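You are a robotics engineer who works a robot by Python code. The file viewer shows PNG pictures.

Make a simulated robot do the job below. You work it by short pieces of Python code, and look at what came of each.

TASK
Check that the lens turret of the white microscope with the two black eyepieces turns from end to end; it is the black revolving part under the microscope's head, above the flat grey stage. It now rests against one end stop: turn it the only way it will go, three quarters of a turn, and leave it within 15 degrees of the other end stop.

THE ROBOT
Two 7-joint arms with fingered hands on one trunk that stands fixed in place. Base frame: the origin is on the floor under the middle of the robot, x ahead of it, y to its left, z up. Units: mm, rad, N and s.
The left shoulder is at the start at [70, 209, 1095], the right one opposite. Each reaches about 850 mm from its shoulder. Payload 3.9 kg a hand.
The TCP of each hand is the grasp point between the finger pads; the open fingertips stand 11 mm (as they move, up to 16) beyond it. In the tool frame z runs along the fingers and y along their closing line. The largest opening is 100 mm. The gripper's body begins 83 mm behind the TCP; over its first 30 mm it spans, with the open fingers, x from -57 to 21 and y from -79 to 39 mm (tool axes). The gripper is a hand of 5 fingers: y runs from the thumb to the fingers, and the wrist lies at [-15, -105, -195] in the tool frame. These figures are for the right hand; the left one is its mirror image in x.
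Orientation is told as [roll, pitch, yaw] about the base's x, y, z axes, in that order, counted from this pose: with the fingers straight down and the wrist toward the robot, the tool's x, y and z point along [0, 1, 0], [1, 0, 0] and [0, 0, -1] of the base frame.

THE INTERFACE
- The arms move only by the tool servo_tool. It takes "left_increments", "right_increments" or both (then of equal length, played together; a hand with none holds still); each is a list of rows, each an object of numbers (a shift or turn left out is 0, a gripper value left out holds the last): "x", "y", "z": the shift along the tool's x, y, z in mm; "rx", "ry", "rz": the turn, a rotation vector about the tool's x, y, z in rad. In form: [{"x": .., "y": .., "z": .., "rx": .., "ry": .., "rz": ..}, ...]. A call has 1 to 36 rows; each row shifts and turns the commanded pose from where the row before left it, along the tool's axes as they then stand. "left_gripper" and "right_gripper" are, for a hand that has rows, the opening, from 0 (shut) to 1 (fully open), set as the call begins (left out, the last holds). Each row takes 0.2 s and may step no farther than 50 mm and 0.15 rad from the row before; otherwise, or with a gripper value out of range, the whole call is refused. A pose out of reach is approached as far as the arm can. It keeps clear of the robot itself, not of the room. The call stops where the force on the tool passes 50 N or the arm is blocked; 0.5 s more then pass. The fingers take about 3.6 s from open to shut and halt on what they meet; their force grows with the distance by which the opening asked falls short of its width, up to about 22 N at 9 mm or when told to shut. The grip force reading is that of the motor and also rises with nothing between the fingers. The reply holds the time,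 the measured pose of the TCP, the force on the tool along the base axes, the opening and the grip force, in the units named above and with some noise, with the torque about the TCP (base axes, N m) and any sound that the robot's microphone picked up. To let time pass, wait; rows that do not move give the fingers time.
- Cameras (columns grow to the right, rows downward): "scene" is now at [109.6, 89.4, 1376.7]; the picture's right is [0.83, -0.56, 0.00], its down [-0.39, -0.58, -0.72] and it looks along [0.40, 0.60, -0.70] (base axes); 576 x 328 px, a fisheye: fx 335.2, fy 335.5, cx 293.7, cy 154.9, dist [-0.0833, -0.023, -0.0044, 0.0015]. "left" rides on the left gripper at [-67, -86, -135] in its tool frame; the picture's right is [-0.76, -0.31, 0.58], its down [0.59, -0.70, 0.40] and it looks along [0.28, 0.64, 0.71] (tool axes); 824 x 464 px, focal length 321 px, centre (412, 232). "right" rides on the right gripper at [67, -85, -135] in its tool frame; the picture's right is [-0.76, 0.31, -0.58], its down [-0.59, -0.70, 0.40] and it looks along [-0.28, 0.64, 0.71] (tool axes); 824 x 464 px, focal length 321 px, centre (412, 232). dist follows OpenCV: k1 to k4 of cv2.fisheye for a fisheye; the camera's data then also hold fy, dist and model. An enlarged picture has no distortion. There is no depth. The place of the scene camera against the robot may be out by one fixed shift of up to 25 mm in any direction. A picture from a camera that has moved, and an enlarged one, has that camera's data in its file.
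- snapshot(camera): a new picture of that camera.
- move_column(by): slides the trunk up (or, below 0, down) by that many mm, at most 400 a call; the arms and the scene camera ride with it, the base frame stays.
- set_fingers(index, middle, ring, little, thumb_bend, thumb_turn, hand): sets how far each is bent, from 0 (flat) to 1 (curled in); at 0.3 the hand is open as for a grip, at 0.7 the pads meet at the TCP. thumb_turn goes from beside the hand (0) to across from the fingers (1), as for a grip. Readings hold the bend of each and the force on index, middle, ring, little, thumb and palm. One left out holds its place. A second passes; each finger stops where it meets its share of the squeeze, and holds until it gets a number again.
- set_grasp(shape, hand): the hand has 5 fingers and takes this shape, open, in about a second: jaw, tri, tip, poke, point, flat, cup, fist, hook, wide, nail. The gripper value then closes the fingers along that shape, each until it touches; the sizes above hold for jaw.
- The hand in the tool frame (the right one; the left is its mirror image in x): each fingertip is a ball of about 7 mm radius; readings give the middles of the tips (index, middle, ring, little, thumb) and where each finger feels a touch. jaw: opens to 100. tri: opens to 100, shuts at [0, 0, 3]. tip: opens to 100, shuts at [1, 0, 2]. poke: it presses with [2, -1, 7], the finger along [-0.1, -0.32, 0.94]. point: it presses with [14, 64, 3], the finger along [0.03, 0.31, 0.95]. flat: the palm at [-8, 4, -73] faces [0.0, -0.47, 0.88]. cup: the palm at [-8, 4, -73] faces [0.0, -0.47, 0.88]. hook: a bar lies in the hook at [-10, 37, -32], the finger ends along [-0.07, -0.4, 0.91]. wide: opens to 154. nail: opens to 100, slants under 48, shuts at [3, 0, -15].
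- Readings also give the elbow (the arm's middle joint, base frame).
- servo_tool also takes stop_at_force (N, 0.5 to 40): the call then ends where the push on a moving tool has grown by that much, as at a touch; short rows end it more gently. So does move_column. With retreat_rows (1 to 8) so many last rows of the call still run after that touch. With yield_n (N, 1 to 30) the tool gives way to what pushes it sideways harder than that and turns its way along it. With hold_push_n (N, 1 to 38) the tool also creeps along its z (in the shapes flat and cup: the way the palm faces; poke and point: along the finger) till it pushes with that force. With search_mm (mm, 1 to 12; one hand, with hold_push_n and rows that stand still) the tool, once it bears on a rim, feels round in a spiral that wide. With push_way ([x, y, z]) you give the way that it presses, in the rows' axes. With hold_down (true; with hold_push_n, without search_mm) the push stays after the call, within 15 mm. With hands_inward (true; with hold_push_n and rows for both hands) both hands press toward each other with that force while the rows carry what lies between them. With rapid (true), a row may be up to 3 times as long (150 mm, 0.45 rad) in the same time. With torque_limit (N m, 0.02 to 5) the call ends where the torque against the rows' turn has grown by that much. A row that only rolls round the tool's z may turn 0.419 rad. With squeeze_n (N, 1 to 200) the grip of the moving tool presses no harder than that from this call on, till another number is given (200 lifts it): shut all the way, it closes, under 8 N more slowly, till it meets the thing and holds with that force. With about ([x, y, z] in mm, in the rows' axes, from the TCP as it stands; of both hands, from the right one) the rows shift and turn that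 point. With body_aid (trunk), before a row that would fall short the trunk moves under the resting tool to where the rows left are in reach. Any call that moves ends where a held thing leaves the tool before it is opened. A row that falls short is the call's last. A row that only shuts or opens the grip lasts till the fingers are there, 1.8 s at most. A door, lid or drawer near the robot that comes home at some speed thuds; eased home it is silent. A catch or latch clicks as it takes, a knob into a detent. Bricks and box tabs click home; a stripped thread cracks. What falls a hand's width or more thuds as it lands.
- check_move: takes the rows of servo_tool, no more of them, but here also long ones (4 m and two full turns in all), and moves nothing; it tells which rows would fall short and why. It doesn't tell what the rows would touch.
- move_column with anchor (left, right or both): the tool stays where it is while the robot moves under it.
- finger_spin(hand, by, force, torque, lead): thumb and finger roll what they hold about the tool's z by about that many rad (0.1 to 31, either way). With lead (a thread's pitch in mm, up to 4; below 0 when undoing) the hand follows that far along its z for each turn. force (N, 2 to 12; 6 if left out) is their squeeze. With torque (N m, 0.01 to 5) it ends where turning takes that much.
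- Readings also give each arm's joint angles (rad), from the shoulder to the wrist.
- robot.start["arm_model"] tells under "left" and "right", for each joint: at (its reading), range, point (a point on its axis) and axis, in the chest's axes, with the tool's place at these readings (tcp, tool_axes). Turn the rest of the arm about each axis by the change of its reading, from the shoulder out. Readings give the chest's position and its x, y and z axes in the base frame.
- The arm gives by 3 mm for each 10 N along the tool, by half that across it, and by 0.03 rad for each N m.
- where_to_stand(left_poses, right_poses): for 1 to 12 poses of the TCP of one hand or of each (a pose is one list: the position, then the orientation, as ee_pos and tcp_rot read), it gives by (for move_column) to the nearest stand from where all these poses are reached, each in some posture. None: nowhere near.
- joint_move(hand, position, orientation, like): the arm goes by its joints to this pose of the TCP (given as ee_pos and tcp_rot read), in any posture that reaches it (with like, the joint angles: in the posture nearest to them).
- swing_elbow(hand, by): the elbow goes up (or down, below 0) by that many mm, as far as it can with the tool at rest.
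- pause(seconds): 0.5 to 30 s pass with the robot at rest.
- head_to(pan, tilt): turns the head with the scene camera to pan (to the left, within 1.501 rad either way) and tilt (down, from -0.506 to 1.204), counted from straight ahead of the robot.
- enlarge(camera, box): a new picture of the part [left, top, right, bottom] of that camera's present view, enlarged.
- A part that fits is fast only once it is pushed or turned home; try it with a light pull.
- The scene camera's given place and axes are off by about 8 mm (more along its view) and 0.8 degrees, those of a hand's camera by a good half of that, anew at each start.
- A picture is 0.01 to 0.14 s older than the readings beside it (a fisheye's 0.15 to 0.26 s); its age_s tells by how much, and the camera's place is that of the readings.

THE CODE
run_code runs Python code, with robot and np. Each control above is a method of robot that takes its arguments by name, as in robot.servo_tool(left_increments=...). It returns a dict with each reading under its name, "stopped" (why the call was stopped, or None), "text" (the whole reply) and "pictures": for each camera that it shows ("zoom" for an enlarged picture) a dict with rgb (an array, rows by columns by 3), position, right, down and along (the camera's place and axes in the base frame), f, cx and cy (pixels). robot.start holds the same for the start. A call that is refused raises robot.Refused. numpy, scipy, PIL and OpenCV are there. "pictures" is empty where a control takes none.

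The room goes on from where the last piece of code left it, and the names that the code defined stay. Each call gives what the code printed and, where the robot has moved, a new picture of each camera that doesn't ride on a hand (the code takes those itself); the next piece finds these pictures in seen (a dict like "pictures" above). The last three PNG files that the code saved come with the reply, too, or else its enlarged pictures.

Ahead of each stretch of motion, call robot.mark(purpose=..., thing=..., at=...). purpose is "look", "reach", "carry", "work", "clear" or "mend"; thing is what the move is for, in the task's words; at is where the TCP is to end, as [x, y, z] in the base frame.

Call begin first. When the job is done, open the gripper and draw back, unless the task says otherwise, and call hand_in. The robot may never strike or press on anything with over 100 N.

Request:
begin()

```text
The code runs in /workdir/runs/start0.
t: 0.0
left_ee_pos: [368.7, 335.3, 1098.3]
left_tcp_rot: [0.001, 0.001, 0.419]
left_force: [0.0, 0.0, -1.0]
left_ft_torque: [-0.02, -0.01, 0.01]
left_grip_width: 99.8
left_finger_force: 0.0
left_shape: jaw
left_bend: [0.3, 0.3, 0.3, 0.3, 0.3, 0.98]
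left_finger forces: [0.0, 0.1, 0.0, 0.0, 0.0, 0.1]
left_fingertips: [[-6.6, 54.9, -0.2], [11.6, 57.0, 4.2], [27.8, 58.3, -0.4], [43.0, 54.2, -21.4], [0.1, -59.0, 2.4]]
left_joint angles: [2.012, 1.677, 1.902, 2.363, 0.653, 2.321, -2.995]
left_elbow: [65.1, 499.5, 1103.1]
right_ee_pos: [588.7, -0.9, 1000.1]
right_tcp_rot: [0.001, -0.002, 0.418]
right_force: [-0.6, 0.4, 0.0]
right_ft_torque: [-0.01, 0.01, -0.02]
right_grip_width: 100.0
right_finger_force: 0.1
right_shape: jaw
right_bend: [0.3, 0.3, 0.3, 0.3, 0.3, 0.98]
right_finger forces: [0.0, 0.0, 0.0, 0.1, 0.0, 0.1]
right_fingertips: [[6.1, 54.7, -0.4], [-10.5, 57.1, 3.6], [-28.4, 57.5, -0.1], [-42.9, 52.6, -21.5], [0.6, -57.2, 2.7]]
right_joint angles: [2.414, 0.351, 0.808, 1.667, 1.742, 0.777, -2.648]
right_elbow: [268.5, -288.4, 1287.7]
trunk travel left (down, up): [-736.0, 104.0]
chest position: [0.1, 0.3, 1094.0]
chest axes: [[1.0, 0.0, 0.0], [0.0, 1.0, 0.0], [0.0, 0.0, 1.0]]
head pan, tilt: [0.983, 0.77]
at 0 s; pictures: scene
```

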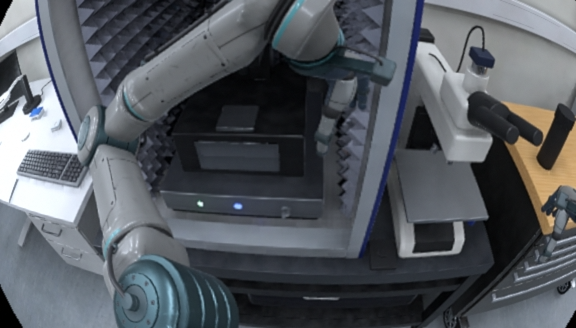

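```python
from PIL import Image
import json
print(robot.start.keys())
print(robot.start['arm_model'])
def show(p,name,scale=1):
    im=Image.fromarray(np.asarray(p['rgb']).astype(np.uint8))
    if scale!=1: im=im.resize((int(im.width*scale),int(im.height*scale)),Image.LANCZOS)
    im.save(name)
def info(p):
    return {k:v for k,v in p.items() if k!='rgb'}
z=robot.enlarge(camera='scene',box=[380,20,576,270])
p0=z['pictures']['zoom']; print(info(p0)); show(p0,'z0.png')
r=robot.snapshot(camera='right'); pr0=r['pictures']['right']; print(info(pr0)); show(pr0,'r0.png')
l=robot.snapshot(camera='left'); pl0=l['pictures']['left']; print(info(pl0)); show(pl0,'l0.png')
```

```text
dict_keys(['stopped', 'text', 't', 'left_ee_pos', 'left_tcp_rot', 'left_force', 'left_ft_torque', 'left_grip_width', 'left_finger_force', 'left_shape', 'left_bend', 'left_finger forces', 'left_fingertips', 'left_joint angles', 'left_elbow', 'right_ee_pos', 'right_tcp_rot', 'right_force', 'right_ft_torque', 'right_grip_width', 'right_finger_force', 'right_shape', 'right_bend', 'right_finger forces', 'right_fingertips', 'right_joint angles', 'right_elbow', 'trunk travel left (down, up)', 'chest position', 'chest axes', 'head pan, tilt', 'pictures', 'arm_model'])
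{'left': {'at': [2.01306, 1.67656, 1.90258, 2.36352, 0.65363, 2.32199, -2.99551], 'range': [[-1.15192, 2.96706], [-0.40143, 2.56563], [-2.56563, 2.56563], [0.03491, 2.51327], [-2.86234, 2.86234], [-2.86234, 2.86234], [-3.00197, 3.00197]], 'point': [[70.0, 139.5, 0.0], [70.0, 208.7, 0.0], [61.7, 294.7, -3.9], [63.6, 498.2, 7.7], [137.7, 452.2, 77.7], [267.4, 306.0, 197.1], [297.7, 319.5, 153.2]], 'axis': [[0.0, -1.0, 0.0], [-0.428, 0.0, 0.9038], [0.0954, -0.9944, 0.0452], [0.6975, 0.0344, -0.7158], [-0.5664, 0.6383, -0.5213], [-0.5317, 0.7005, 0.476], [-0.5498, -0.2457, 0.7983]], 'slides': [False, False, False, False, False, False, False], 'tcp': [369.6, 335.3, 2.2], 'tool_axes': [[-0.4069, 0.9135, 0.0009], [0.9135, 0.4069, 0.0005], [0.0001, 0.0011, -1.0]]}, 'right': {'at': [2.41466, 0.35046, 0.80844, 1.66679, 1.74131, 0.77685, -2.64697], 'range': [[-1.15192, 2.96706], [-0.40143, 2.56563], [-2.56563, 2.56563], [0.03491, 2.51327], [-2.86234, 2.86234], [-2.86234, 2.86234], [-3.00197, 3.00197]], 'point': [[70.0, -139.5, 0.0], [70.0, -208.7, 0.0], [123.9, -238.4, 60.7], [270.1, -287.5, 194.1], [357.1, -219.3, 177.4], [498.7, -56.9, 99.7], [529.0, -43.4, 55.8]], 'axis': [[0.0, -1.0, 0.0], [0.7472, 0.0, -0.6646], [0.6242, -0.3434, 0.7017], [-0.3828, 0.6486, 0.6579], [0.6181, 0.709, -0.3394], [-0.333, 0.6861, -0.6468], [0.5512, 0.2445, -0.7977]], 'slides': [False, False, False, False, False, False, False], 'tcp': [589.0, -0.4, -95.1], 'tool_axes': [[-0.4054, 0.9141, 0.0], [0.9141, 0.4054, 0.0015], [0.0014, 0.0006, -1.0]]}}
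{'position': array([ 109.6,   89.4, 1376.7]), 'right': array([ 0.8318, -0.5552,  0.    ]), 'down': array([-0.3866, -0.5792, -0.7177]), 'along': array([ 0.3984,  0.597 , -0.6963]), 'f': 404.8, 'cx': -102.2, 'cy': 321.0, 'age_s': 0.209}
{'position': array([ 482.6,   25.5, 1134.8]), 'right': array([ 0.5858, -0.5683,  0.5778]), 'down': array([-0.4035, -0.8229, -0.4001]), 'along': array([ 0.7029,  0.0012, -0.7113]), 'f': 320.6, 'cx': 412.0, 'cy': 232.0, 'age_s': 0.033}
{'position': array([ 318.2,  238.9, 1231. ]), 'right': array([ 0.0277, -0.8158, -0.5777]), 'down': array([-0.8811,  0.253 , -0.3996]), 'along': array([ 0.4721,  0.52  , -0.7118]), 'f': 320.6, 'cx': 412.0, 'cy': 232.0, 'age_s': 0.035}
at 0 s; pictures: z0.png, r0.png, l0.png
```

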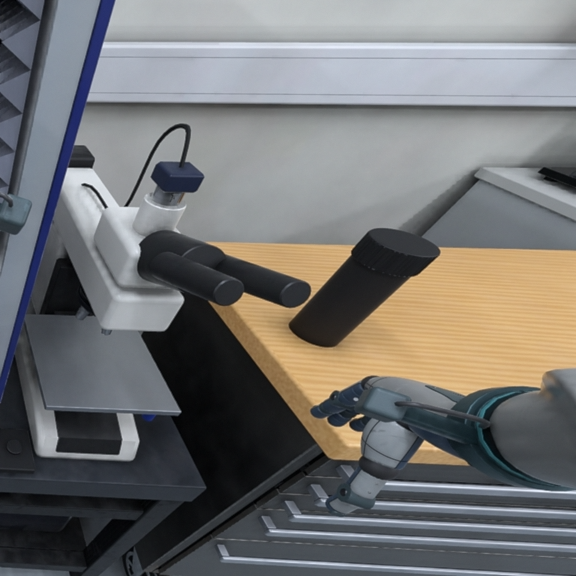

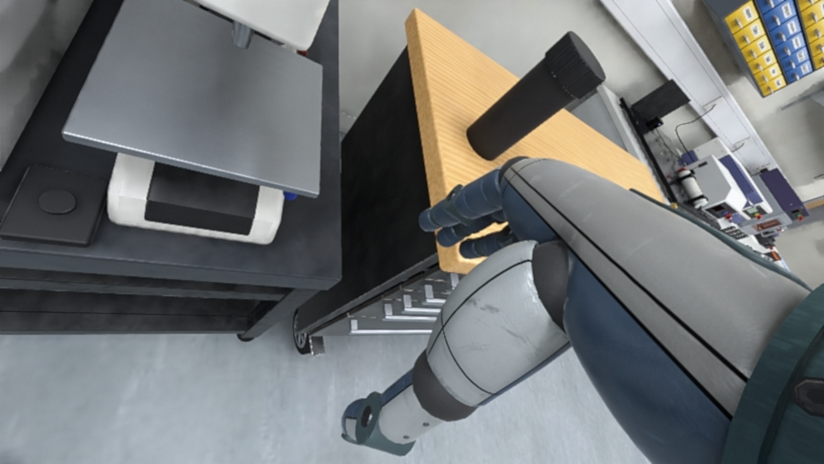

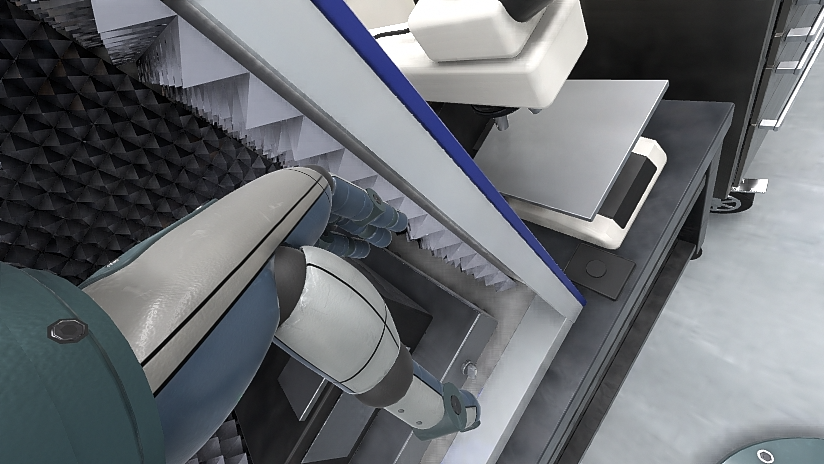

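```python
z=robot.enlarge(camera='scene',box=[390,100,500,210]); p1=z['pictures']['zoom']; print(info(p1)); show(p1,'z1.png',1.5)
z=robot.enlarge(camera='left',box=[440,50,600,170]); pl1=z['pictures']['zoom']; print(info(pl1)); show(pl1,'l1.png')
z=robot.enlarge(camera='right',box=[160,0,340,120]); pr1=z['pictures']['zoom']; print(info(pr1)); show(pr1,'r1.png')
print(info(robot.start['pictures']['scene']))
```

```text
{'position': array([ 109.6,   89.4, 1376.7]), 'right': array([ 0.8318, -0.5552,  0.    ]), 'down': array([-0.3866, -0.5792, -0.7177]), 'along': array([ 0.3984,  0.597 , -0.6963]), 'f': 1254.1, 'cx': -373.3, 'cy': 287.3, 'age_s': 0.209}
{'position': array([ 318.2,  238.9, 1231. ]), 'right': array([ 0.0277, -0.8158, -0.5777]), 'down': array([-0.8811,  0.253 , -0.3996]), 'along': array([ 0.4721,  0.52  , -0.7118]), 'f': 1239.7, 'cx': -5.6, 'cy': 703.7, 'age_s': 0.035}
{'position': array([ 482.6,   25.5, 1134.8]), 'right': array([ 0.5858, -0.5683,  0.5778]), 'down': array([-0.4035, -0.8229, -0.4001]), 'along': array([ 0.7029,  0.0012, -0.7113]), 'f': 1239.7, 'cx': 1038.4, 'cy': 897.1, 'age_s': 0.033}
{'position': array([ 109.6,   89.4, 1376.7]), 'right': array([ 0.8318, -0.5552,  0.    ]), 'down': array([-0.3866, -0.5792, -0.7177]), 'along': array([ 0.3984,  0.597 , -0.6963]), 'f': 335.2, 'cx': 293.7, 'cy': 154.9, 'fy': 335.5, 'dist': array([-0.0833, -0.023 , -0.0044,  0.0015]), 'model': 'fisheye', 'age_s': 0.209}
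at 0 s; pictures: z1.png, l1.png, r1.png
```

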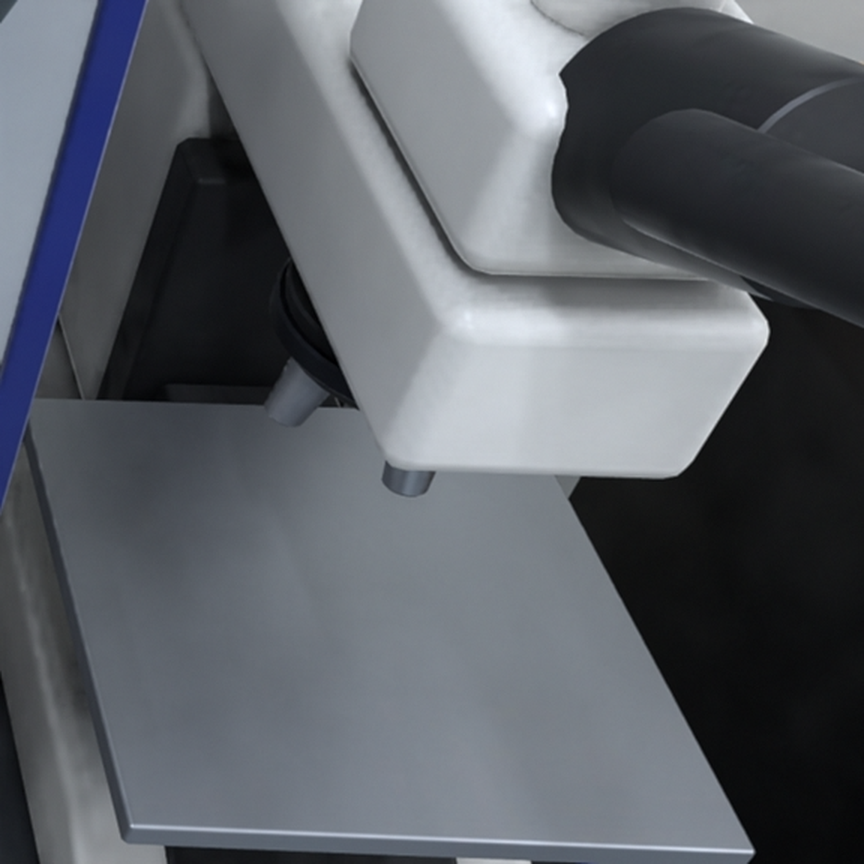

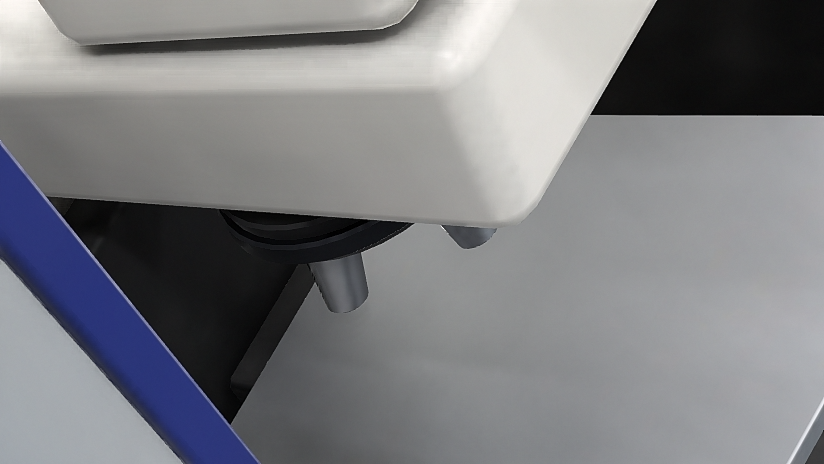

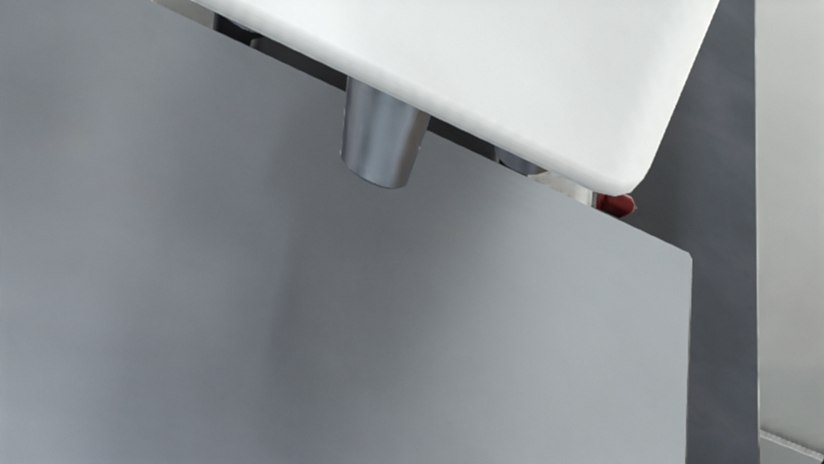

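```python
import cv2
def ray(p,u,v):
    if p.get('model')=='fisheye':
        K=np.array([[p['f'],0,p['cx']],[0,p['fy'],p['cy']],[0,0,1]],float)
        xy=cv2.fisheye.undistortPoints(np.array([[[u,v]]],float),K,np.array(p['dist'],float))[0,0]
    else:
        xy=((u-p['cx'])/p['f'],(v-p['cy'])/p['f'])
    d=np.array(p['right'])*xy[0]+np.array(p['down'])*xy[1]+np.array(p['along'])
    return np.array(p['position'],float),d/np.linalg.norm(d)
def proj(p,X):
    X=np.atleast_2d(np.array(X,float))-np.array(p['position'])
    c=np.stack([X@np.array(p['right']),X@np.array(p['down']),X@np.array(p['along'])],1)
    if p.get('model')=='fisheye':
        K=np.array([[p['f'],0,p['cx']],[0,p['fy'],p['cy']],[0,0,1]],float)
        uv,_=cv2.fisheye.projectPoints(c[None],np.zeros(3),np.zeros(3),K,np.array(p['dist'],float))
        return uv[0]
    return np.stack([p['cx']+p['f']*c[:,0]/c[:,2],p['cy']+p['f']*c[:,1]/c[:,2]],1)
def tri(*obs):
    A=np.zeros((3,3));b=np.zeros(3);R=[]
    for p,u,v in obs:
        o,d=ray(p,u,v);M=np.eye(3)-np.outer(d,d);A+=M;b+=M@o;R.append((o,M))
    X=np.linalg.solve(A,b)
    return X.round(1),[round(float(np.linalg.norm(M@(X-o))),1) for o,M in R]
def onz(p,u,v,z):
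    o,d=ray(p,u,v);return (o+d*(z-o[2])/d[2]).round(1)
s=1/1.5
print('FL',tri((p1,128*s,829*s),(pl0,592,217),(pr0,63,133)))
print('FR',tri((p1,752*s,851*s),(pl0,668,81),(pr0,319,194)))
print('obj front tip',tri((p1,407*s,485*s),(pl1,470,236),(pr1,373,172)))
print('obj left tip',tri((p1,285*s,413*s),(pl1,348,301)))
print('head bottom FL',tri((p1,392*s,466*s),(pl1,520,222)))
print('head bottom FR',tri((p1,680*s,476*s),(pr1,630,193)))
print('head top FL',tri((p1,452*s,325*s),(pl1,447,70)))
```

```text
FL (array([534.5, 265.7, 803.6]), [8.8, 7.8, 1.9])
FR (array([712.7, 134.9, 801.8]), [9.2, 5.0, 4.5])
obj front tip (array([694.3, 294.8, 866.5]), [6.2, 4.9, 1.5])
obj left tip (array([636.8, 326.5, 914.2]), [4.7, 4.7])
head bottom FL (array([580.4, 264.2, 970.9]), [4.3, 4.3])
head bottom FR (array([710.7, 228.8, 922.8]), [2.9, 2.9])
head top FL (array([ 570.7,  264.4, 1032.3]), [3.3, 3.3])
at 0 s; pictures: none, as the robot has not moved
```

```python
FL=tri((pl0,592,217),(pr0,63,133));FR=tri((pl0,668,81),(pr0,319,194));OF=tri((pl1,470,236),(pr1,373,172))
print(FL,FR,OF)
for X,(u,v) in [(FL[0],(128,829)),(FR[0],(752,851)),(OF[0],(407,485))]:
    o,d=ray(p1,u*s,v*s); print((np.eye(3)-np.outer(d,d))@(X-o))
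zs=(FL[0][2]+FR[0][2])/2
print('BR',onz(pr1,692,256,zs), onz(pr0,322,64,zs))
print('back edge left cam',onz(pl1,232,425,zs),onz(pl1,312,285,zs))
z=robot.enlarge(camera='left',box=[340,0,760,320]); pl2=z['pictures']['zoom']; show(pl2,'l2.png',1.5)
z=robot.enlarge(camera='right',box=[0,0,380,290]); pr2=z['pictures']['zoom']; show(pr2,'r2.png',1.5)
z=robot.enlarge(camera='scene',box=[340,20,560,290]); p2=z['pictures']['zoom']; show(p2,'z2.png',1.5)
```

```text
(array([534.4, 258.8, 811.7]), [1.7, 1.7]) (array([713.3, 130.2, 803.7]), [0.5, 0.5]) (array([692.7, 290.1, 870.7]), [0.5, 0.5])
[  9.20895836 -12.29057516   2.8074288 ]
[  3.91664545 -13.29073341   2.8310962 ]
[ 5.21433135 -8.49219351  2.43254838]
BR [850.  313.2 807.7] [852.1 317.2 807.7]
back edge left cam [708.5 416.1 807.7] [771.8 370.6 807.7]
at 0 s; pictures: l2.png, r2.png, z2.png
```

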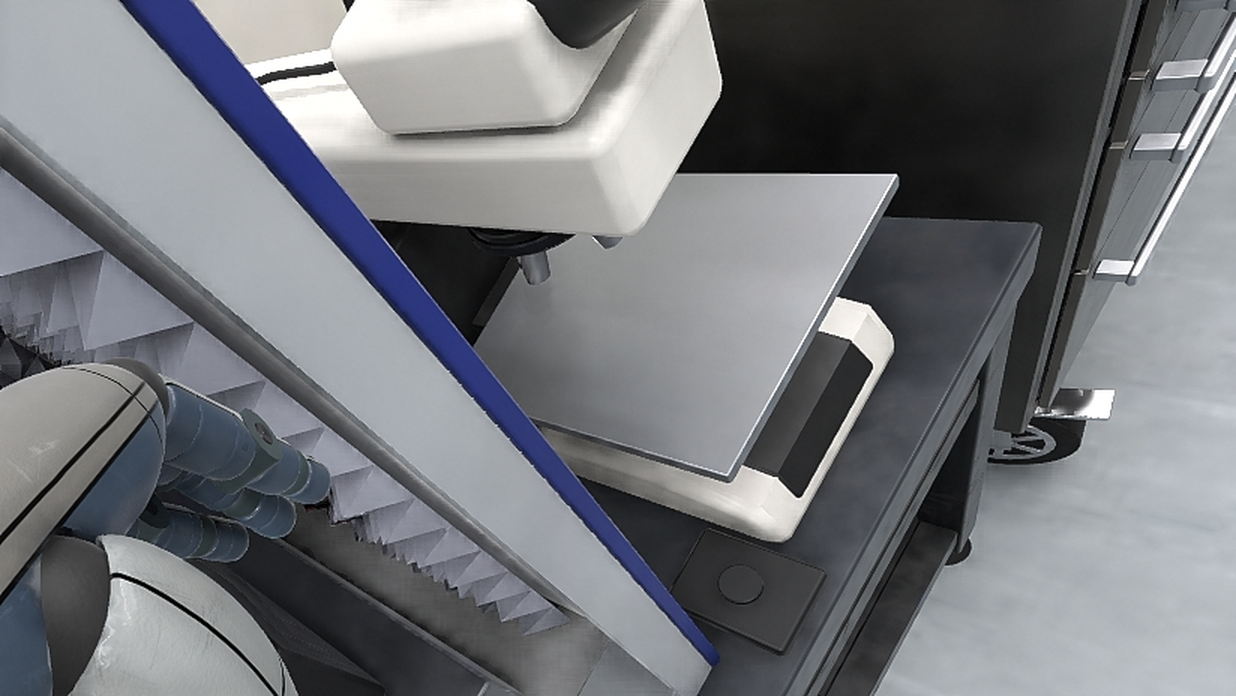

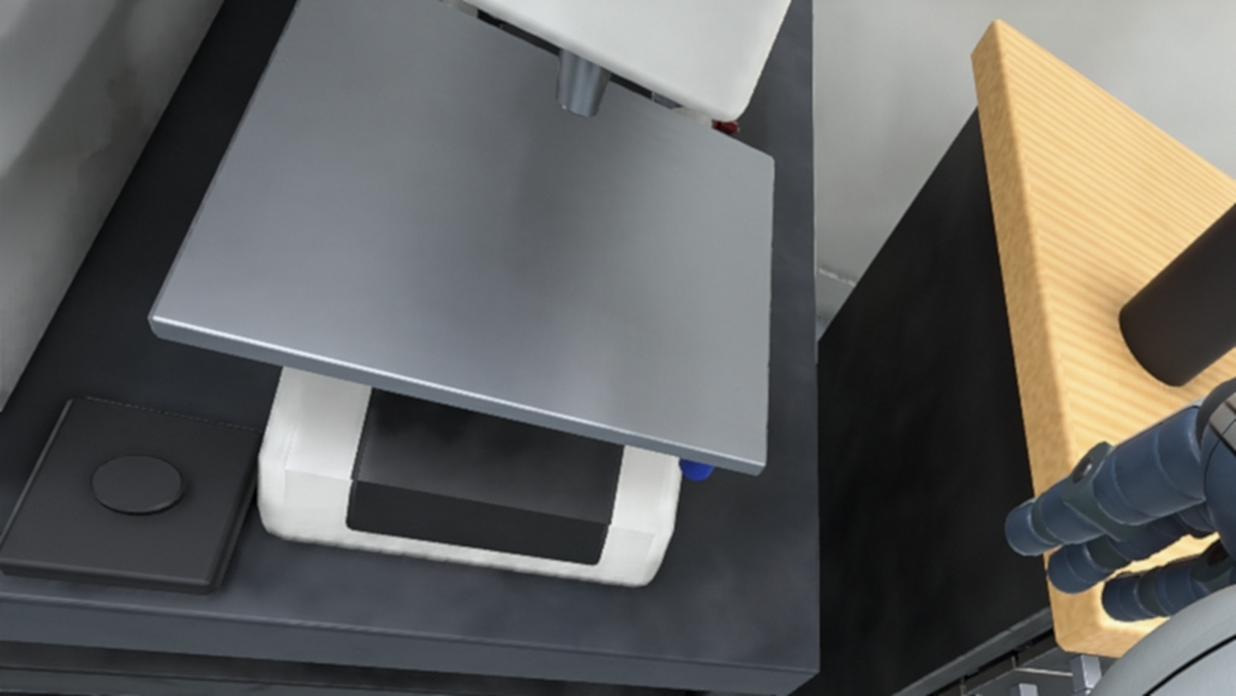

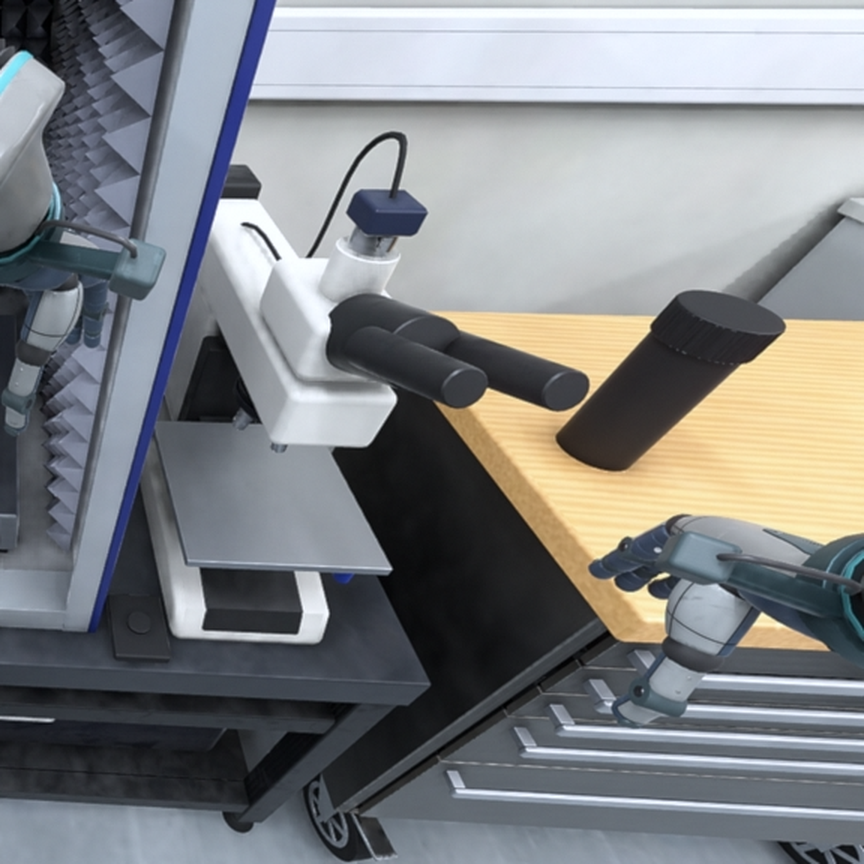

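```python
from scipy.spatial.transform import Rotation as Rot
R0=np.array([[0,1,0],[1,0,0],[0,0,-1]],float).T
def Rfrom(rpy): return Rot.from_euler('xyz',rpy).as_matrix()@R0
def rpyfrom(R): return Rot.from_matrix(R@R0.T).as_euler('xyz')
st=robot.start
for h in ['left','right']:
    R=Rfrom(st[h+'_tcp_rot']);T=np.array(st[h+'_ee_pos'])
    tips=T+np.array(st[h+'_fingertips'])@R.T
    print(h,tips.round(0)); print(proj(p2,tips)*1.5)
def sh(p,d=np.array([6,-12,3.])):
    q=dict(p);q['position']=np.array(p['position'])+d;return q
U=np.array([0.812,-0.584,0]);U/=np.linalg.norm(U);V=np.array([-U[1],U[0],0]);Z=np.array([0,0,1.])
def uvz(X): X=np.array(X,float);return np.stack([X@U,X@V,X@Z],-1).round(1)
def T_(name,*obs):
    X,e=tri(*obs);print(name,X,uvz(X),e);return X
T_('encl corner',(sh(p2),92*s,630*s),(pl2,717*s,662*s))
T_('table FR',(sh(p2),429*s,684*s),(pl2,1040*s,226*s),(pr2,819*s,668*s))
T_('cart corner',(sh(p2),622*s,622*s),(pr2,1062*s,618*s))
T_('cart far corner',(sh(p0),183,241),(pr2,998*s,22*s))
T_('head bottom FL',(sh(p1),392*s,466*s),(pl1,520,222))
T_('head bottom FR',(sh(p1),680*s,476*s),(pr1,630,193))
T_('head top FL',(sh(p1),452*s,325*s),(pl1,447,70))
T_('head top FR',(sh(p1),760*s,320*s),(pl2,700*s,0))
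T_('obj left tip',(sh(p1),285*s,413*s),(pl1,348,301))
T_('obj front tip',(sh(p1),407*s,485*s),(pl1,470,236),(pr1,373,172))
T_('puck',(sh(p2),139*s,622*s),(pl2,740*s,584*s),(pr2,138*s,484*s))
```

```text
left [[ 422.  352. 1098.]
 [ 416.  369. 1094.]
 [ 411.  384. 1099.]
 [ 401.  397. 1120.]
 [ 315.  311. 1096.]]
[[109.68627022 337.03244893]
 [ 88.20068327 333.08165127]
 [ 70.91312013 321.16200718]
 [ 54.19215275 295.01760675]
 [ 33.29847508 421.64670147]]
right [[ 636.   27. 1001.]
 [ 645.   13.  997.]
 [ 653.   -4. 1000.]
 [ 654.  -19. 1022.]
 [ 536.  -24.  997.]]
[[631.08712515 576.33181228]
 [656.13473557 587.90885263]
 [693.50923241 596.82583327]
 [751.2464791  595.74078983]
 [661.98005678 720.87658192]]
encl corner [470.6 309.7 644.4] [201.2 526.2 644.4] [1.0, 1.0]
table FR [766.2  29.8 638.6] [604.6 471.6 638.6] [0.8, 1.9, 1.4]
cart corner [747.  -18.3 884.4] [617.1 421.3 884.4] [0.7, 0.7]
cart far corner [1081.7  368.7  875.9] [662.9 930.9 875.9] [1.0, 1.0]
head bottom FL [618.1 266.4 940.4] [346.3 577.2 940.4] [0.2, 0.2]
head bottom FR [691.  210.8 943.2] [437.9 574.6 943.2] [1.1, 1.1]
head top FL [ 617.   268.7 1000.7] [ 344.   578.4 1000.7] [0.1, 0.1]
head top FR [ 675.   212.5 1008.9] [ 423.9  566.6 1008.9] [5.7, 5.7]
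obj left tip [686.9 337.6 871.8] [360.5 675.1 871.8] [0.1, 0.1]
obj front tip [692.  288.4 871.9] [393.4 638.2 871.9] [2.2, 1.7, 0.8]
puck [517.6 278.9 666. ] [257.4 528.6 666. ] [1.5, 2.5, 1.8]
at 0 s; pictures: none, as the robot has not moved
```

```python
def gam(p,g=0.5):
    q=dict(p);q['rgb']=(255*(np.asarray(p['rgb'])/255.)**g).astype(np.uint8);return q
z=robot.enlarge(camera='left',box=[465,85,555,140]); pl3=z['pictures']['zoom']; show(gam(pl3),'l3.png',1.5)
z=robot.enlarge(camera='scene',box=[412,122,456,166]); p3=z['pictures']['zoom']; show(gam(p3),'z3.png',1.5)
print(info(pl3),info(p3))
```

```text
{'position': array([ 318.2,  238.9, 1231. ]), 'right': array([ 0.0277, -0.8158, -0.5777]), 'down': array([-0.8811,  0.253 , -0.3996]), 'along': array([ 0.4721,  0.52  , -0.7118]), 'f': 2704.8, 'cx': -414.8, 'cy': 1240.1, 'age_s': 0.035} {'position': array([ 109.6,   89.4, 1376.7]), 'right': array([ 0.8318, -0.5552,  0.    ]), 'down': array([-0.3866, -0.5792, -0.7177]), 'along': array([ 0.3984,  0.597 , -0.6963]), 'f': 2148.7, 'cx': -695.7, 'cy': 366.0, 'age_s': 0.209}
at 0 s; pictures: l3.png, z3.png
```

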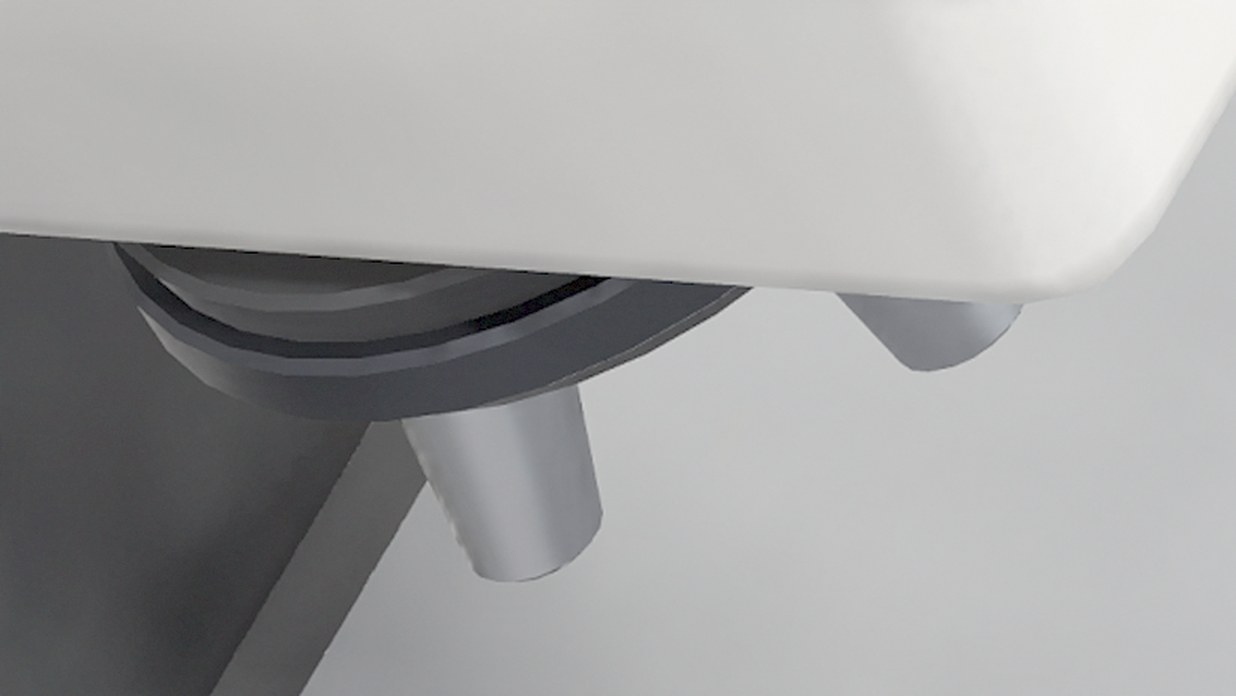

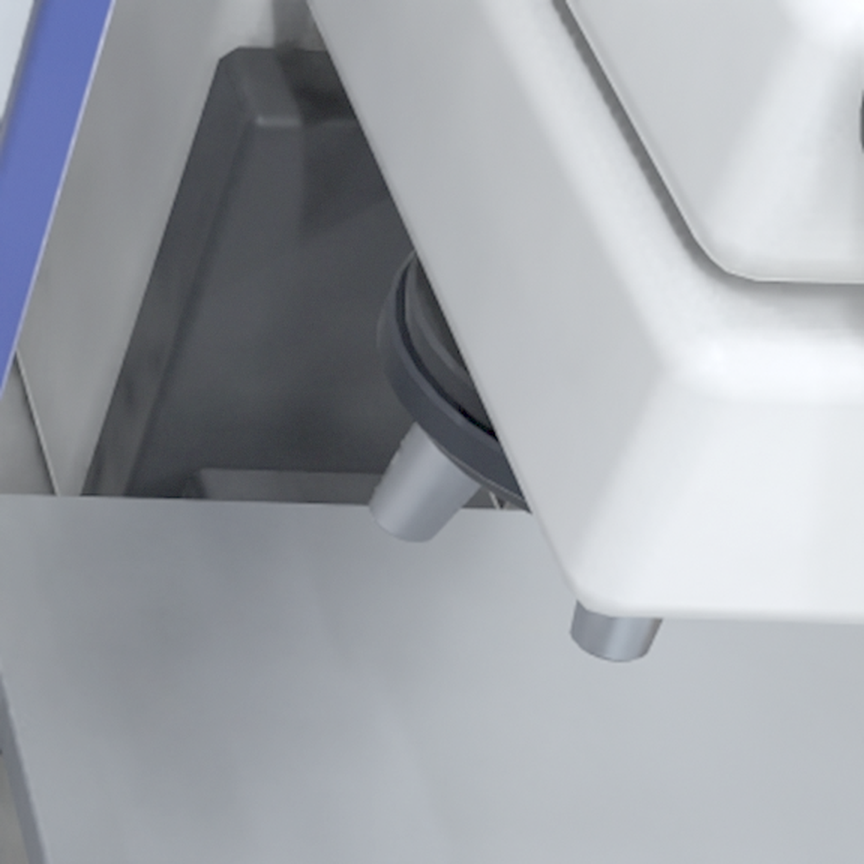

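```python
from scipy.optimize import least_squares
def B(u,v,z): return u*U+v*V+z*Z
lo=[(pl3,[(137,305),(165,350),(215,388),(290,410),(375,421),(470,408),(560,382),(650,338),(735,288)]),(sh(p3),[(383,345),(388,380),(405,412),(440,445),(480,475),(520,497)])]
up=[(pl3,[(135,285),(175,335),(235,364),(310,377),(400,372),(490,350),(570,320),(650,280)]),(sh(p3),[(398,290),(393,320),(403,352),(430,385),(465,420),(497,442)])]
def res(x,tilt):
    c=B(*x[:3]);n=B(0,x[5] if tilt else 0,1);n/=np.linalg.norm(n);out=[]
    for S,h in((lo,0),(up,x[4])):
        for p,pts in S:
            for u,v in pts:
                o,d=ray(p,u*s,v*s);cc=c+h*n;X=o+d*((cc-o)@n)/(d@n);out.append(np.linalg.norm(X-cc)-x[3])
    return np.array(out)
for tilt in(0,1):
    f=least_squares(res,[394,674,905,48,8,0],args=(tilt,));print(f.x.round(2),np.abs(f.fun).mean())
for zz in (895,905,915):
    f=least_squares(lambda x:res([x[0],x[1],zz,x[2],x[3],x[4]],1),[394,674,48,8,0]);print(zz,f.x.round(2),np.abs(f.fun).mean())
```

```text
[392.8  670.06 918.45  51.26   8.23   0.  ] 0.5719852205992558
[ 3.8985e+02  6.7059e+02  9.1902e+02  4.8690e+01  8.3800e+00 -4.0000e-02] 0.5553096559346316
895 [4.1395e+02 6.9209e+02 5.6380e+01 8.5700e+00 4.0000e-02] 1.1640442181611452
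905 [4.0443e+02 6.8267e+02 5.3730e+01 8.4300e+00 2.0000e-02] 0.7935052074267499
915 [ 3.9410e+02  6.7391e+02  5.0220e+01  8.3700e+00 -2.0000e-02] 0.561771146429284
at 0 s; pictures: none, as the robot has not moved
```

```python
AM=st['arm_model']
def fk(h,q,chest=np.array([0,0,1094.])):
    m=AM[h];R=np.eye(3);t=np.zeros(3);pts=[]
    for i in range(7):
        a=np.array(m['axis'][i],float);a/=np.linalg.norm(a);p=np.array(m['point'][i],float)
        pts.append(R@p+t+chest)
        Ri=Rot.from_rotvec(a*(q[i]-m['at'][i])).as_matrix()
        t=t+R@(p-Ri@p);R=R@Ri
    return R@np.array(m['tcp'])+t+chest,R@np.array(m['tool_axes']).T,np.array(pts)
def ik(h,P,R,q0,chest=np.array([0,0,1094.]),w=2.):
    rg=np.array(AM[h]['range'])
    def f(q):
        p,r,_=fk(h,q,chest);return np.r_[p-P,300*Rot.from_matrix(r@R.T).as_rotvec(),w*(q-q0)]
    o=least_squares(f,np.clip(q0,rg[:,0]+.02,rg[:,1]-.02),bounds=(rg[:,0]+.01,rg[:,1]-.01));return o.x,np.linalg.norm(o.fun[:6])
def unit(a): a=np.array(a,float);return a/np.linalg.norm(a)
dT=unit([0.03,0.31,0.95]);eT=unit(np.cross(dT,[1,0,0]));xT=np.cross(eT,dT)
def handR(yaw,pitch=8,roll=0):
    # yaw: finger heading, deg to the left of V
    y=np.radians(yaw);p=np.radians(pitch)
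    hd=V*np.cos(y)-U*np.sin(y);d=hd*np.cos(p)+Z*np.sin(p);e=np.cross(hd,Z);x=np.cross(e,d)
    W=Rot.from_rotvec(-d*np.radians(roll)).as_matrix()@np.stack([x,e,d],1)
    return W@np.stack([xT,eT,dT],1).T
def rows_from(poses,P,R):
    rows=[]
    for Pn,Rn in poses:
        d=R.T@(Pn-P);w=Rot.from_matrix(R.T@Rn).as_rotvec()
        rows.append(dict(x=float(d[0]),y=float(d[1]),z=float(d[2]),rx=float(w[0]),ry=float(w[1]),rz=float(w[2])));P,R=Pn,Rn
    return rows
tipT=np.array([14,62,-3.5])
C=B(393,671,921)
def rimpt(a,r): a=np.radians(a);return C+r*(np.sin(a)*U-np.cos(a)*V)
P0=np.array(st['right_ee_pos']);Rr0=Rfrom(st['right_tcp_rot']);q=np.array(st['right_joint angles'])
Rp=handR(0);Pp=rimpt(0,170)-Rp@tipT
print(Pp,rpyfrom(Rp),np.linalg.norm(Rot.from_matrix(Rr0.T@Rp).as_rotvec()))
w=Rot.from_matrix(Rr0.T@Rp).as_rotvec()
poses=[(P0+(Pp-P0)*t,Rr0@Rot.from_rotvec(w*t).as_matrix()) for t in np.linspace(0,1,19)[1:]]
for a,r,y in[(0,120,0),(0,90,0),(0,57,0),(-30,57,-7),(-60,57,-15),(-30,57,-7),(0,57,0),(30,57,7),(60,57,15)]:
    R=handR(y);poses.append((rimpt(a,r)-R@tipT,R))
for P,R in poses:
    q,e=ik('right',P,R,q);_,_,pts=fk('right',q)
    print(q.round(2),round(e,1),'elb',uvz(pts[3]),'wr',uvz(pts[5]),'tip',uvz(P+R@tipT),'cam',uvz(P+R@[67,-85,-135]))
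print(robot.check_move(right_increments=rows_from(poses,P0,Rr0))['text'])
print(robot.where_to_stand(right_poses=[list(map(float,np.r_[P,rpyfrom(R)])) for P,R in poses[-9:]])['text'])
```

```text
[554.50813692 200.72098097 905.34397165] [ 1.67504301 -0.03394272 -0.30985323] 1.7772273367700513
[ 2.4   0.38  0.81  1.7   1.73  0.7  -2.53] 0.0 elb [ 392.6  -80.9 1283.5] wr [ 438.4  238.9 1183.8] tip [ 491.6  410.6 1001.8] cam [ 376.3  303.8 1132.2]
[ 2.38  0.4   0.81  1.73  1.71  0.61 -2.4 ] 0.0 elb [ 397.   -84.  1279.1] wr [ 437.7  233.9 1171.4] tip [485.7 417.3 999.6] cam [ 374.8  304.1 1128.4]
[ 2.37  0.41  0.8   1.76  1.67  0.51 -2.25] 0.0 elb [ 400.2  -85.5 1275.7] wr [ 436.2  229.3 1157.6] tip [480.  423.7 997.2] cam [ 373.1  304.2 1123.6]
[ 2.36  0.41  0.78  1.79  1.59  0.4  -2.04] 0.0 elb [ 401.9  -84.9 1273.4] wr [ 433.7  225.2 1142.5] tip [474.3 429.9 994.5] cam [ 371.2  304.  1117.9]
[ 2.33  0.43  0.79  1.82  1.39  0.34 -1.76] 0.0 elb [ 409.2  -86.2 1264.3] wr [ 430.4  221.7 1126.3] tip [468.8 435.8 991.6] cam [ 369.   303.8 1111.3]
[ 2.21  0.5   0.89  1.84  1.09  0.38 -1.52] 0.0 elb [ 428.7  -94.3 1236.3] wr [ 426.   219.  1108.9] tip [463.3 441.4 988.3] cam [ 366.4  303.5 1103.7]
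[ 2.07  0.57  1.    1.86  0.84  0.43 -1.35] 0.0 elb [ 445.7 -100.9 1203. ] wr [ 420.6  217.1 1090.7] tip [457.8 446.9 984.7] cam [ 363.5  303.3 1095.1]
[ 1.92  0.61  1.12  1.88  0.62  0.48 -1.21] 0.0 elb [ 457.5 -104.8 1168.9] wr [ 414.2  216.1 1071.5] tip [452.3 452.2 980.7] cam [ 360.1  303.2 1085.7]
[ 1.78  0.64  1.23  1.89  0.43  0.52 -1.09] 0.0 elb [ 464.6 -106.5 1134.8] wr [ 406.7  216.1 1051.7] tip [446.9 457.3 976.4] cam [ 356.2  303.4 1075.4]
[ 1.63  0.65  1.33  1.9   0.24  0.56 -0.97] 0.0 elb [ 467.4 -106.3 1101.1] wr [ 398.1  217.3 1031.4] tip [441.3 462.3 971.7] cam [ 351.8  303.8 1064.4]
[ 1.48  0.64  1.43  1.89  0.06  0.59 -0.87] 0.0 elb [ 466.2 -104.5 1067.7] wr [ 388.5  219.6 1010.6] tip [435.8 467.1 966.7] cam [ 346.8  304.6 1052.5]
[ 1.34  0.62  1.52  1.88 -0.11  0.62 -0.77] 0.0 elb [ 461.  -101.5 1034.7] wr [377.8 223.2 989.6] tip [430.1 471.9 961.2] cam [ 341.2  305.8 1040. ]
[ 1.2   0.58  1.61  1.87 -0.27  0.64 -0.67] 0.0 elb [ 451.7  -97.4 1002.3] wr [366.  228.  968.4] tip [424.3 476.7 955.4] cam [ 335.   307.6 1026.9]
[ 1.07  0.54  1.68  1.84 -0.44  0.65 -0.57] 0.0 elb [438.4 -92.3 970.8] wr [353.3 234.1 947.4] tip [418.4 481.5 949.2] cam [ 328.1  309.8 1013.3]
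[ 0.95  0.48  1.76  1.8  -0.61  0.65 -0.47] 0.0 elb [421.  -86.4 940.9] wr [339.6 241.5 926.5] tip [412.3 486.2 942.7] cam [320.6 312.7 999.2]
[ 0.83  0.41  1.82  1.75 -0.78  0.65 -0.35] 0.0 elb [400.  -79.4 913.7] wr [325.1 250.3 906. ] tip [406.1 491.1 935.8] cam [312.4 316.3 984.7]
[ 0.73  0.34  1.87  1.69 -0.96  0.65 -0.22] 0.0 elb [377.  -71.  890.8] wr [309.7 260.3 886. ] tip [399.7 496.  928.5] cam [303.5 320.6 969.9]
[ 0.66  0.26  1.9   1.62 -1.16  0.67 -0.05] 0.0 elb [355.3 -60.7 874.7] wr [293.5 271.7 866.7] tip [393. 501. 921.] cam [294.  325.6 955. ]
[ 0.72  0.1   1.9   1.4  -1.2   0.62  0.02] 0.0 elb [340.6 -12.7 883.5] wr [293.5 321.7 866.7] tip [393. 551. 921.] cam [294.  375.6 955. ]
[ 0.77 -0.01  1.91  1.24 -1.25  0.59  0.1 ] 0.0 elb [329.2  16.5 893.4] wr [293.5 351.7 866.7] tip [393. 581. 921.] cam [294.  405.6 955. ]
[ 0.83 -0.13  1.9   1.04 -1.33  0.56  0.24] 0.0 elb [314.5  50.1 910.8] wr [293.5 384.7 866.7] tip [393. 614. 921.] cam [294.  438.6 955. ]
[ 0.79 -0.28  1.9   0.94 -1.37  0.75  0.09] 0.0 elb [277.4  73.3 911.2] wr [237.8 406.2 866.7] tip [364.5 621.6 921. ] cam [244.9 459.6 955. ]
[ 0.99 -0.39  1.57  0.81 -1.11  1.07  0.06] 19.5 elb [272.1 107.9 955.1] wr [196.9 427.5 874.2] tip [343.6 642.5 921. ] cam [202.7 498.7 955. ]
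[ 1.02 -0.24  1.56  0.94 -1.12  0.95  0.18] 0.0 elb [309.4  86.5 950.5] wr [237.8 406.2 866.7] tip [364.5 621.6 921. ] cam [244.9 459.6 955. ]
[ 1.06 -0.1   1.54  1.04 -1.14  0.77  0.36] 0.0 elb [346.4  62.8 955.5] wr [293.5 384.7 866.7] tip [393. 614. 921.] cam [294.  438.6 955. ]
[ 1.14 -0.06  1.48  0.94 -1.33  0.59  0.77] 0.0 elb [361.1  61.  972.8] wr [350.6 381.9 866.7] tip [421.5 621.6 921. ] cam [344.7 435.5 955. ]
[ 1.28 -0.2   1.16  0.61 -1.68  0.62  1.52] 0.1 elb [ 342.7   92.5 1003.7] wr [405.4 395.2 866.7] tip [442.4 642.5 921. ] cam [392.2 447.5 955. ]
right hand would fall short: row 23 (row 23: the arm would meet the robot's body; short by 37.0 mm and 0.14 rad; another posture of the arm reaches the last pose; with body_aid the robot looks for a place from which the rows are in reach)
right fingertips at the last pose, as now bent (base frame): [[728.0, 269.0, 913.0], [731.0, 274.0, 896.0], [731.0, 272.0, 879.0], [727.0, 253.0, 862.0], [616.0, 278.0, 903.0]]
by: -200.0
at 0 s; pictures: scene
```

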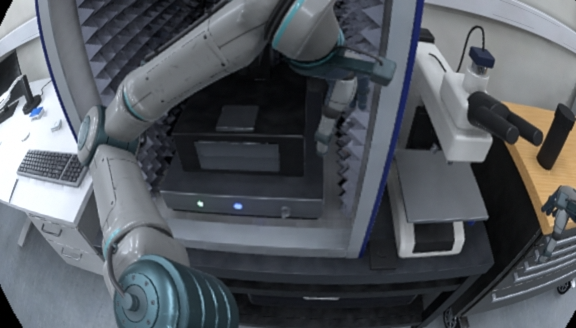

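```python
for yaw in (5,10,15,20):
    Rp=handR(yaw);dW=Rp@dT;dH=unit(dW*[1,1,0])
    Pp=rimpt(15,57)-dH*120-Rp@tipT
    w=Rot.from_matrix(Rr0.T@Rp).as_rotvec()
    poses=[(P0+(Pp-P0)*t,Rr0@Rot.from_rotvec(w*t).as_matrix()) for t in np.linspace(0,1,17)[1:]]
    As=(15,-15,-35,-45,-55,-15,15,45,60,70,80,90)
    for a in As: poses.append((rimpt(a,56)-Rp@tipT,Rp))
    print('yaw',yaw,robot.check_move(right_increments=rows_from(poses,P0,Rr0))['text'].split('\n')[0])
    q=np.array(st['right_joint angles'])
    for i,(P,R) in enumerate(poses):
        q,e=ik('right',P,R,q);_,_,pts=fk('right',q)
        if i>=16 and As[i-16] in(-55,-45,70,80): print('  ',i+1,As[i-16],q.round(2),round(e,1),'elb',uvz(pts[3]),'wr',uvz(pts[5]),'cam',uvz(P+R@[67,-85,-135]))
```

```text
yaw 5 right hand would fall short: row 27, 28 (row 27: the arm would meet the robot's body; short by 4.0 mm and 0.0 rad; the last pose is in reach with the trunk moved by -50.0 mm; with body_aid the robot looks for a place from which the rows are in reach)
   20 -45 [ 0.74 -0.22  2.02  0.99 -1.48  0.4   0.3 ] 0.0 elb [285.5  58.  899.8] wr [274.2 394.3 866.7] cam [270.1 448.1 955. ]
   21 -55 [ 0.76 -0.25  2.01  0.95 -1.51  0.42  0.33] 0.0 elb [280.6  66.1 905.2] wr [268.  401.8 866.7] cam [263.8 455.5 955. ]
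   26 70 [ 1.06 -0.28  1.74  0.54 -1.82  0.45  1.12] 0.0 elb [308.9  97.  967.2] wr [366.4 414.7 866.7] cam [362.3 468.5 955. ]
   27 80 [ 1.12 -0.39  1.61  0.33 -1.89  0.5   1.33] 0.8 elb [285.1 117.2 983.5] wr [368.7 423.5 867.1] cam [364.9 477.9 955. ]
yaw 10 right hand would fall short: row 27, 28 (row 27: joint 2 at its end (1 is at the shoulder); short by 4.0 mm and 0.0 rad; the last pose is in reach with the trunk moved by -50.0 mm; with body_aid the robot looks for a place from which the rows are in reach)
   20 -45 [ 0.53 -0.35  2.44  1.01 -0.23 -0.06 -1.18] 0.0 elb [233.6  56.  877.5] wr [295.3 388.3 866.6] cam [286.4 441.5 955. ]
   21 -55 [ 0.54 -0.39  2.46  0.96 -0.2  -0.08 -1.23] 0.0 elb [227.9  63.6 882.8] wr [289.  395.8 866.6] cam [280.1 449.  955. ]
   26 70 [ 0.89 -0.36  2.42  0.52 -0.01 -0.33 -1.  ] 0.0 elb [286.   96.  945.8] wr [387.5 408.7 866.6] cam [378.6 461.9 955. ]
   27 80 [ 1.05 -0.39  2.07  0.31  0.6  -0.45 -1.15] 1.7 elb [286.3 114.  977.9] wr [389.3 416.7 867.6] cam [381.2 471.4 955. ]
yaw 15 right hand would fall short: row 27, 28 (row 27: joint 2 at its end (1 is at the shoulder); short by 7.0 mm and 0.0 rad; the last pose is in reach with the trunk moved by -50.0 mm; with body_aid the robot looks for a place from which the rows are in reach)
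   20 -45 [ 1.38 -0.16  1.06  1.    2.38 -0.78 -1.77] 0.0 elb [ 357.7   89.  1026.3] wr [316.7 384.2 866.6] cam [303.2 436.4 955. ]
   21 -55 [ 1.37 -0.2   1.06  0.96  2.38 -0.77 -1.77] 0.0 elb [ 349.2   94.9 1024.1] wr [310.4 391.6 866.6] cam [296.9 443.9 955. ]
   26 70 [ 1.31 -0.33  0.86  0.42  1.97 -0.69 -1.11] 0.1 elb [ 315.7  111.5 1007.4] wr [408.9 404.6 866.6] cam [395.4 456.8 955. ]
   27 80 [ 1.21 -0.39  1.11  0.23  1.53 -0.62 -0.98] 4.5 elb [291.2 118.1 992. ] wr [409.1 410.3 869.1] cam [398.  466.3 955. ]
yaw 20 right hand would fall short: row 27, 28 (row 27: joint 2 at its end (1 is at the shoulder); short by 12.0 mm and 0.0 rad; the last pose is in reach with the trunk moved by -100.0 mm; with body_aid the robot looks for a place from which the rows are in reach)
   20 -45 [ 1.14 -0.06  1.47  0.97  1.71 -0.48 -1.75] 0.0 elb [360.4  61.4 972.2] wr [338.3 381.9 866.6] cam [320.4 432.7 955. ]
   21 -55 [ 1.14 -0.1   1.47  0.93  1.71 -0.48 -1.73] 0.0 elb [352.5  69.  972.9] wr [332.1 389.4 866.6] cam [314.1 440.2 955. ]
   26 70 [ 1.21 -0.37  1.12  0.2   1.33 -0.71 -0.74] 2.0 elb [295.7 115.2 990. ] wr [429.4 400.7 867.7] cam [412.6 453.2 955. ]
   27 80 [ 1.21 -0.38  1.12  0.19  1.33 -0.68 -0.75] 9.9 elb [293.3 117.  991.6] wr [427.2 403.5 872. ] cam [415.1 462.6 955. ]
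at 0 s; pictures: scene
```

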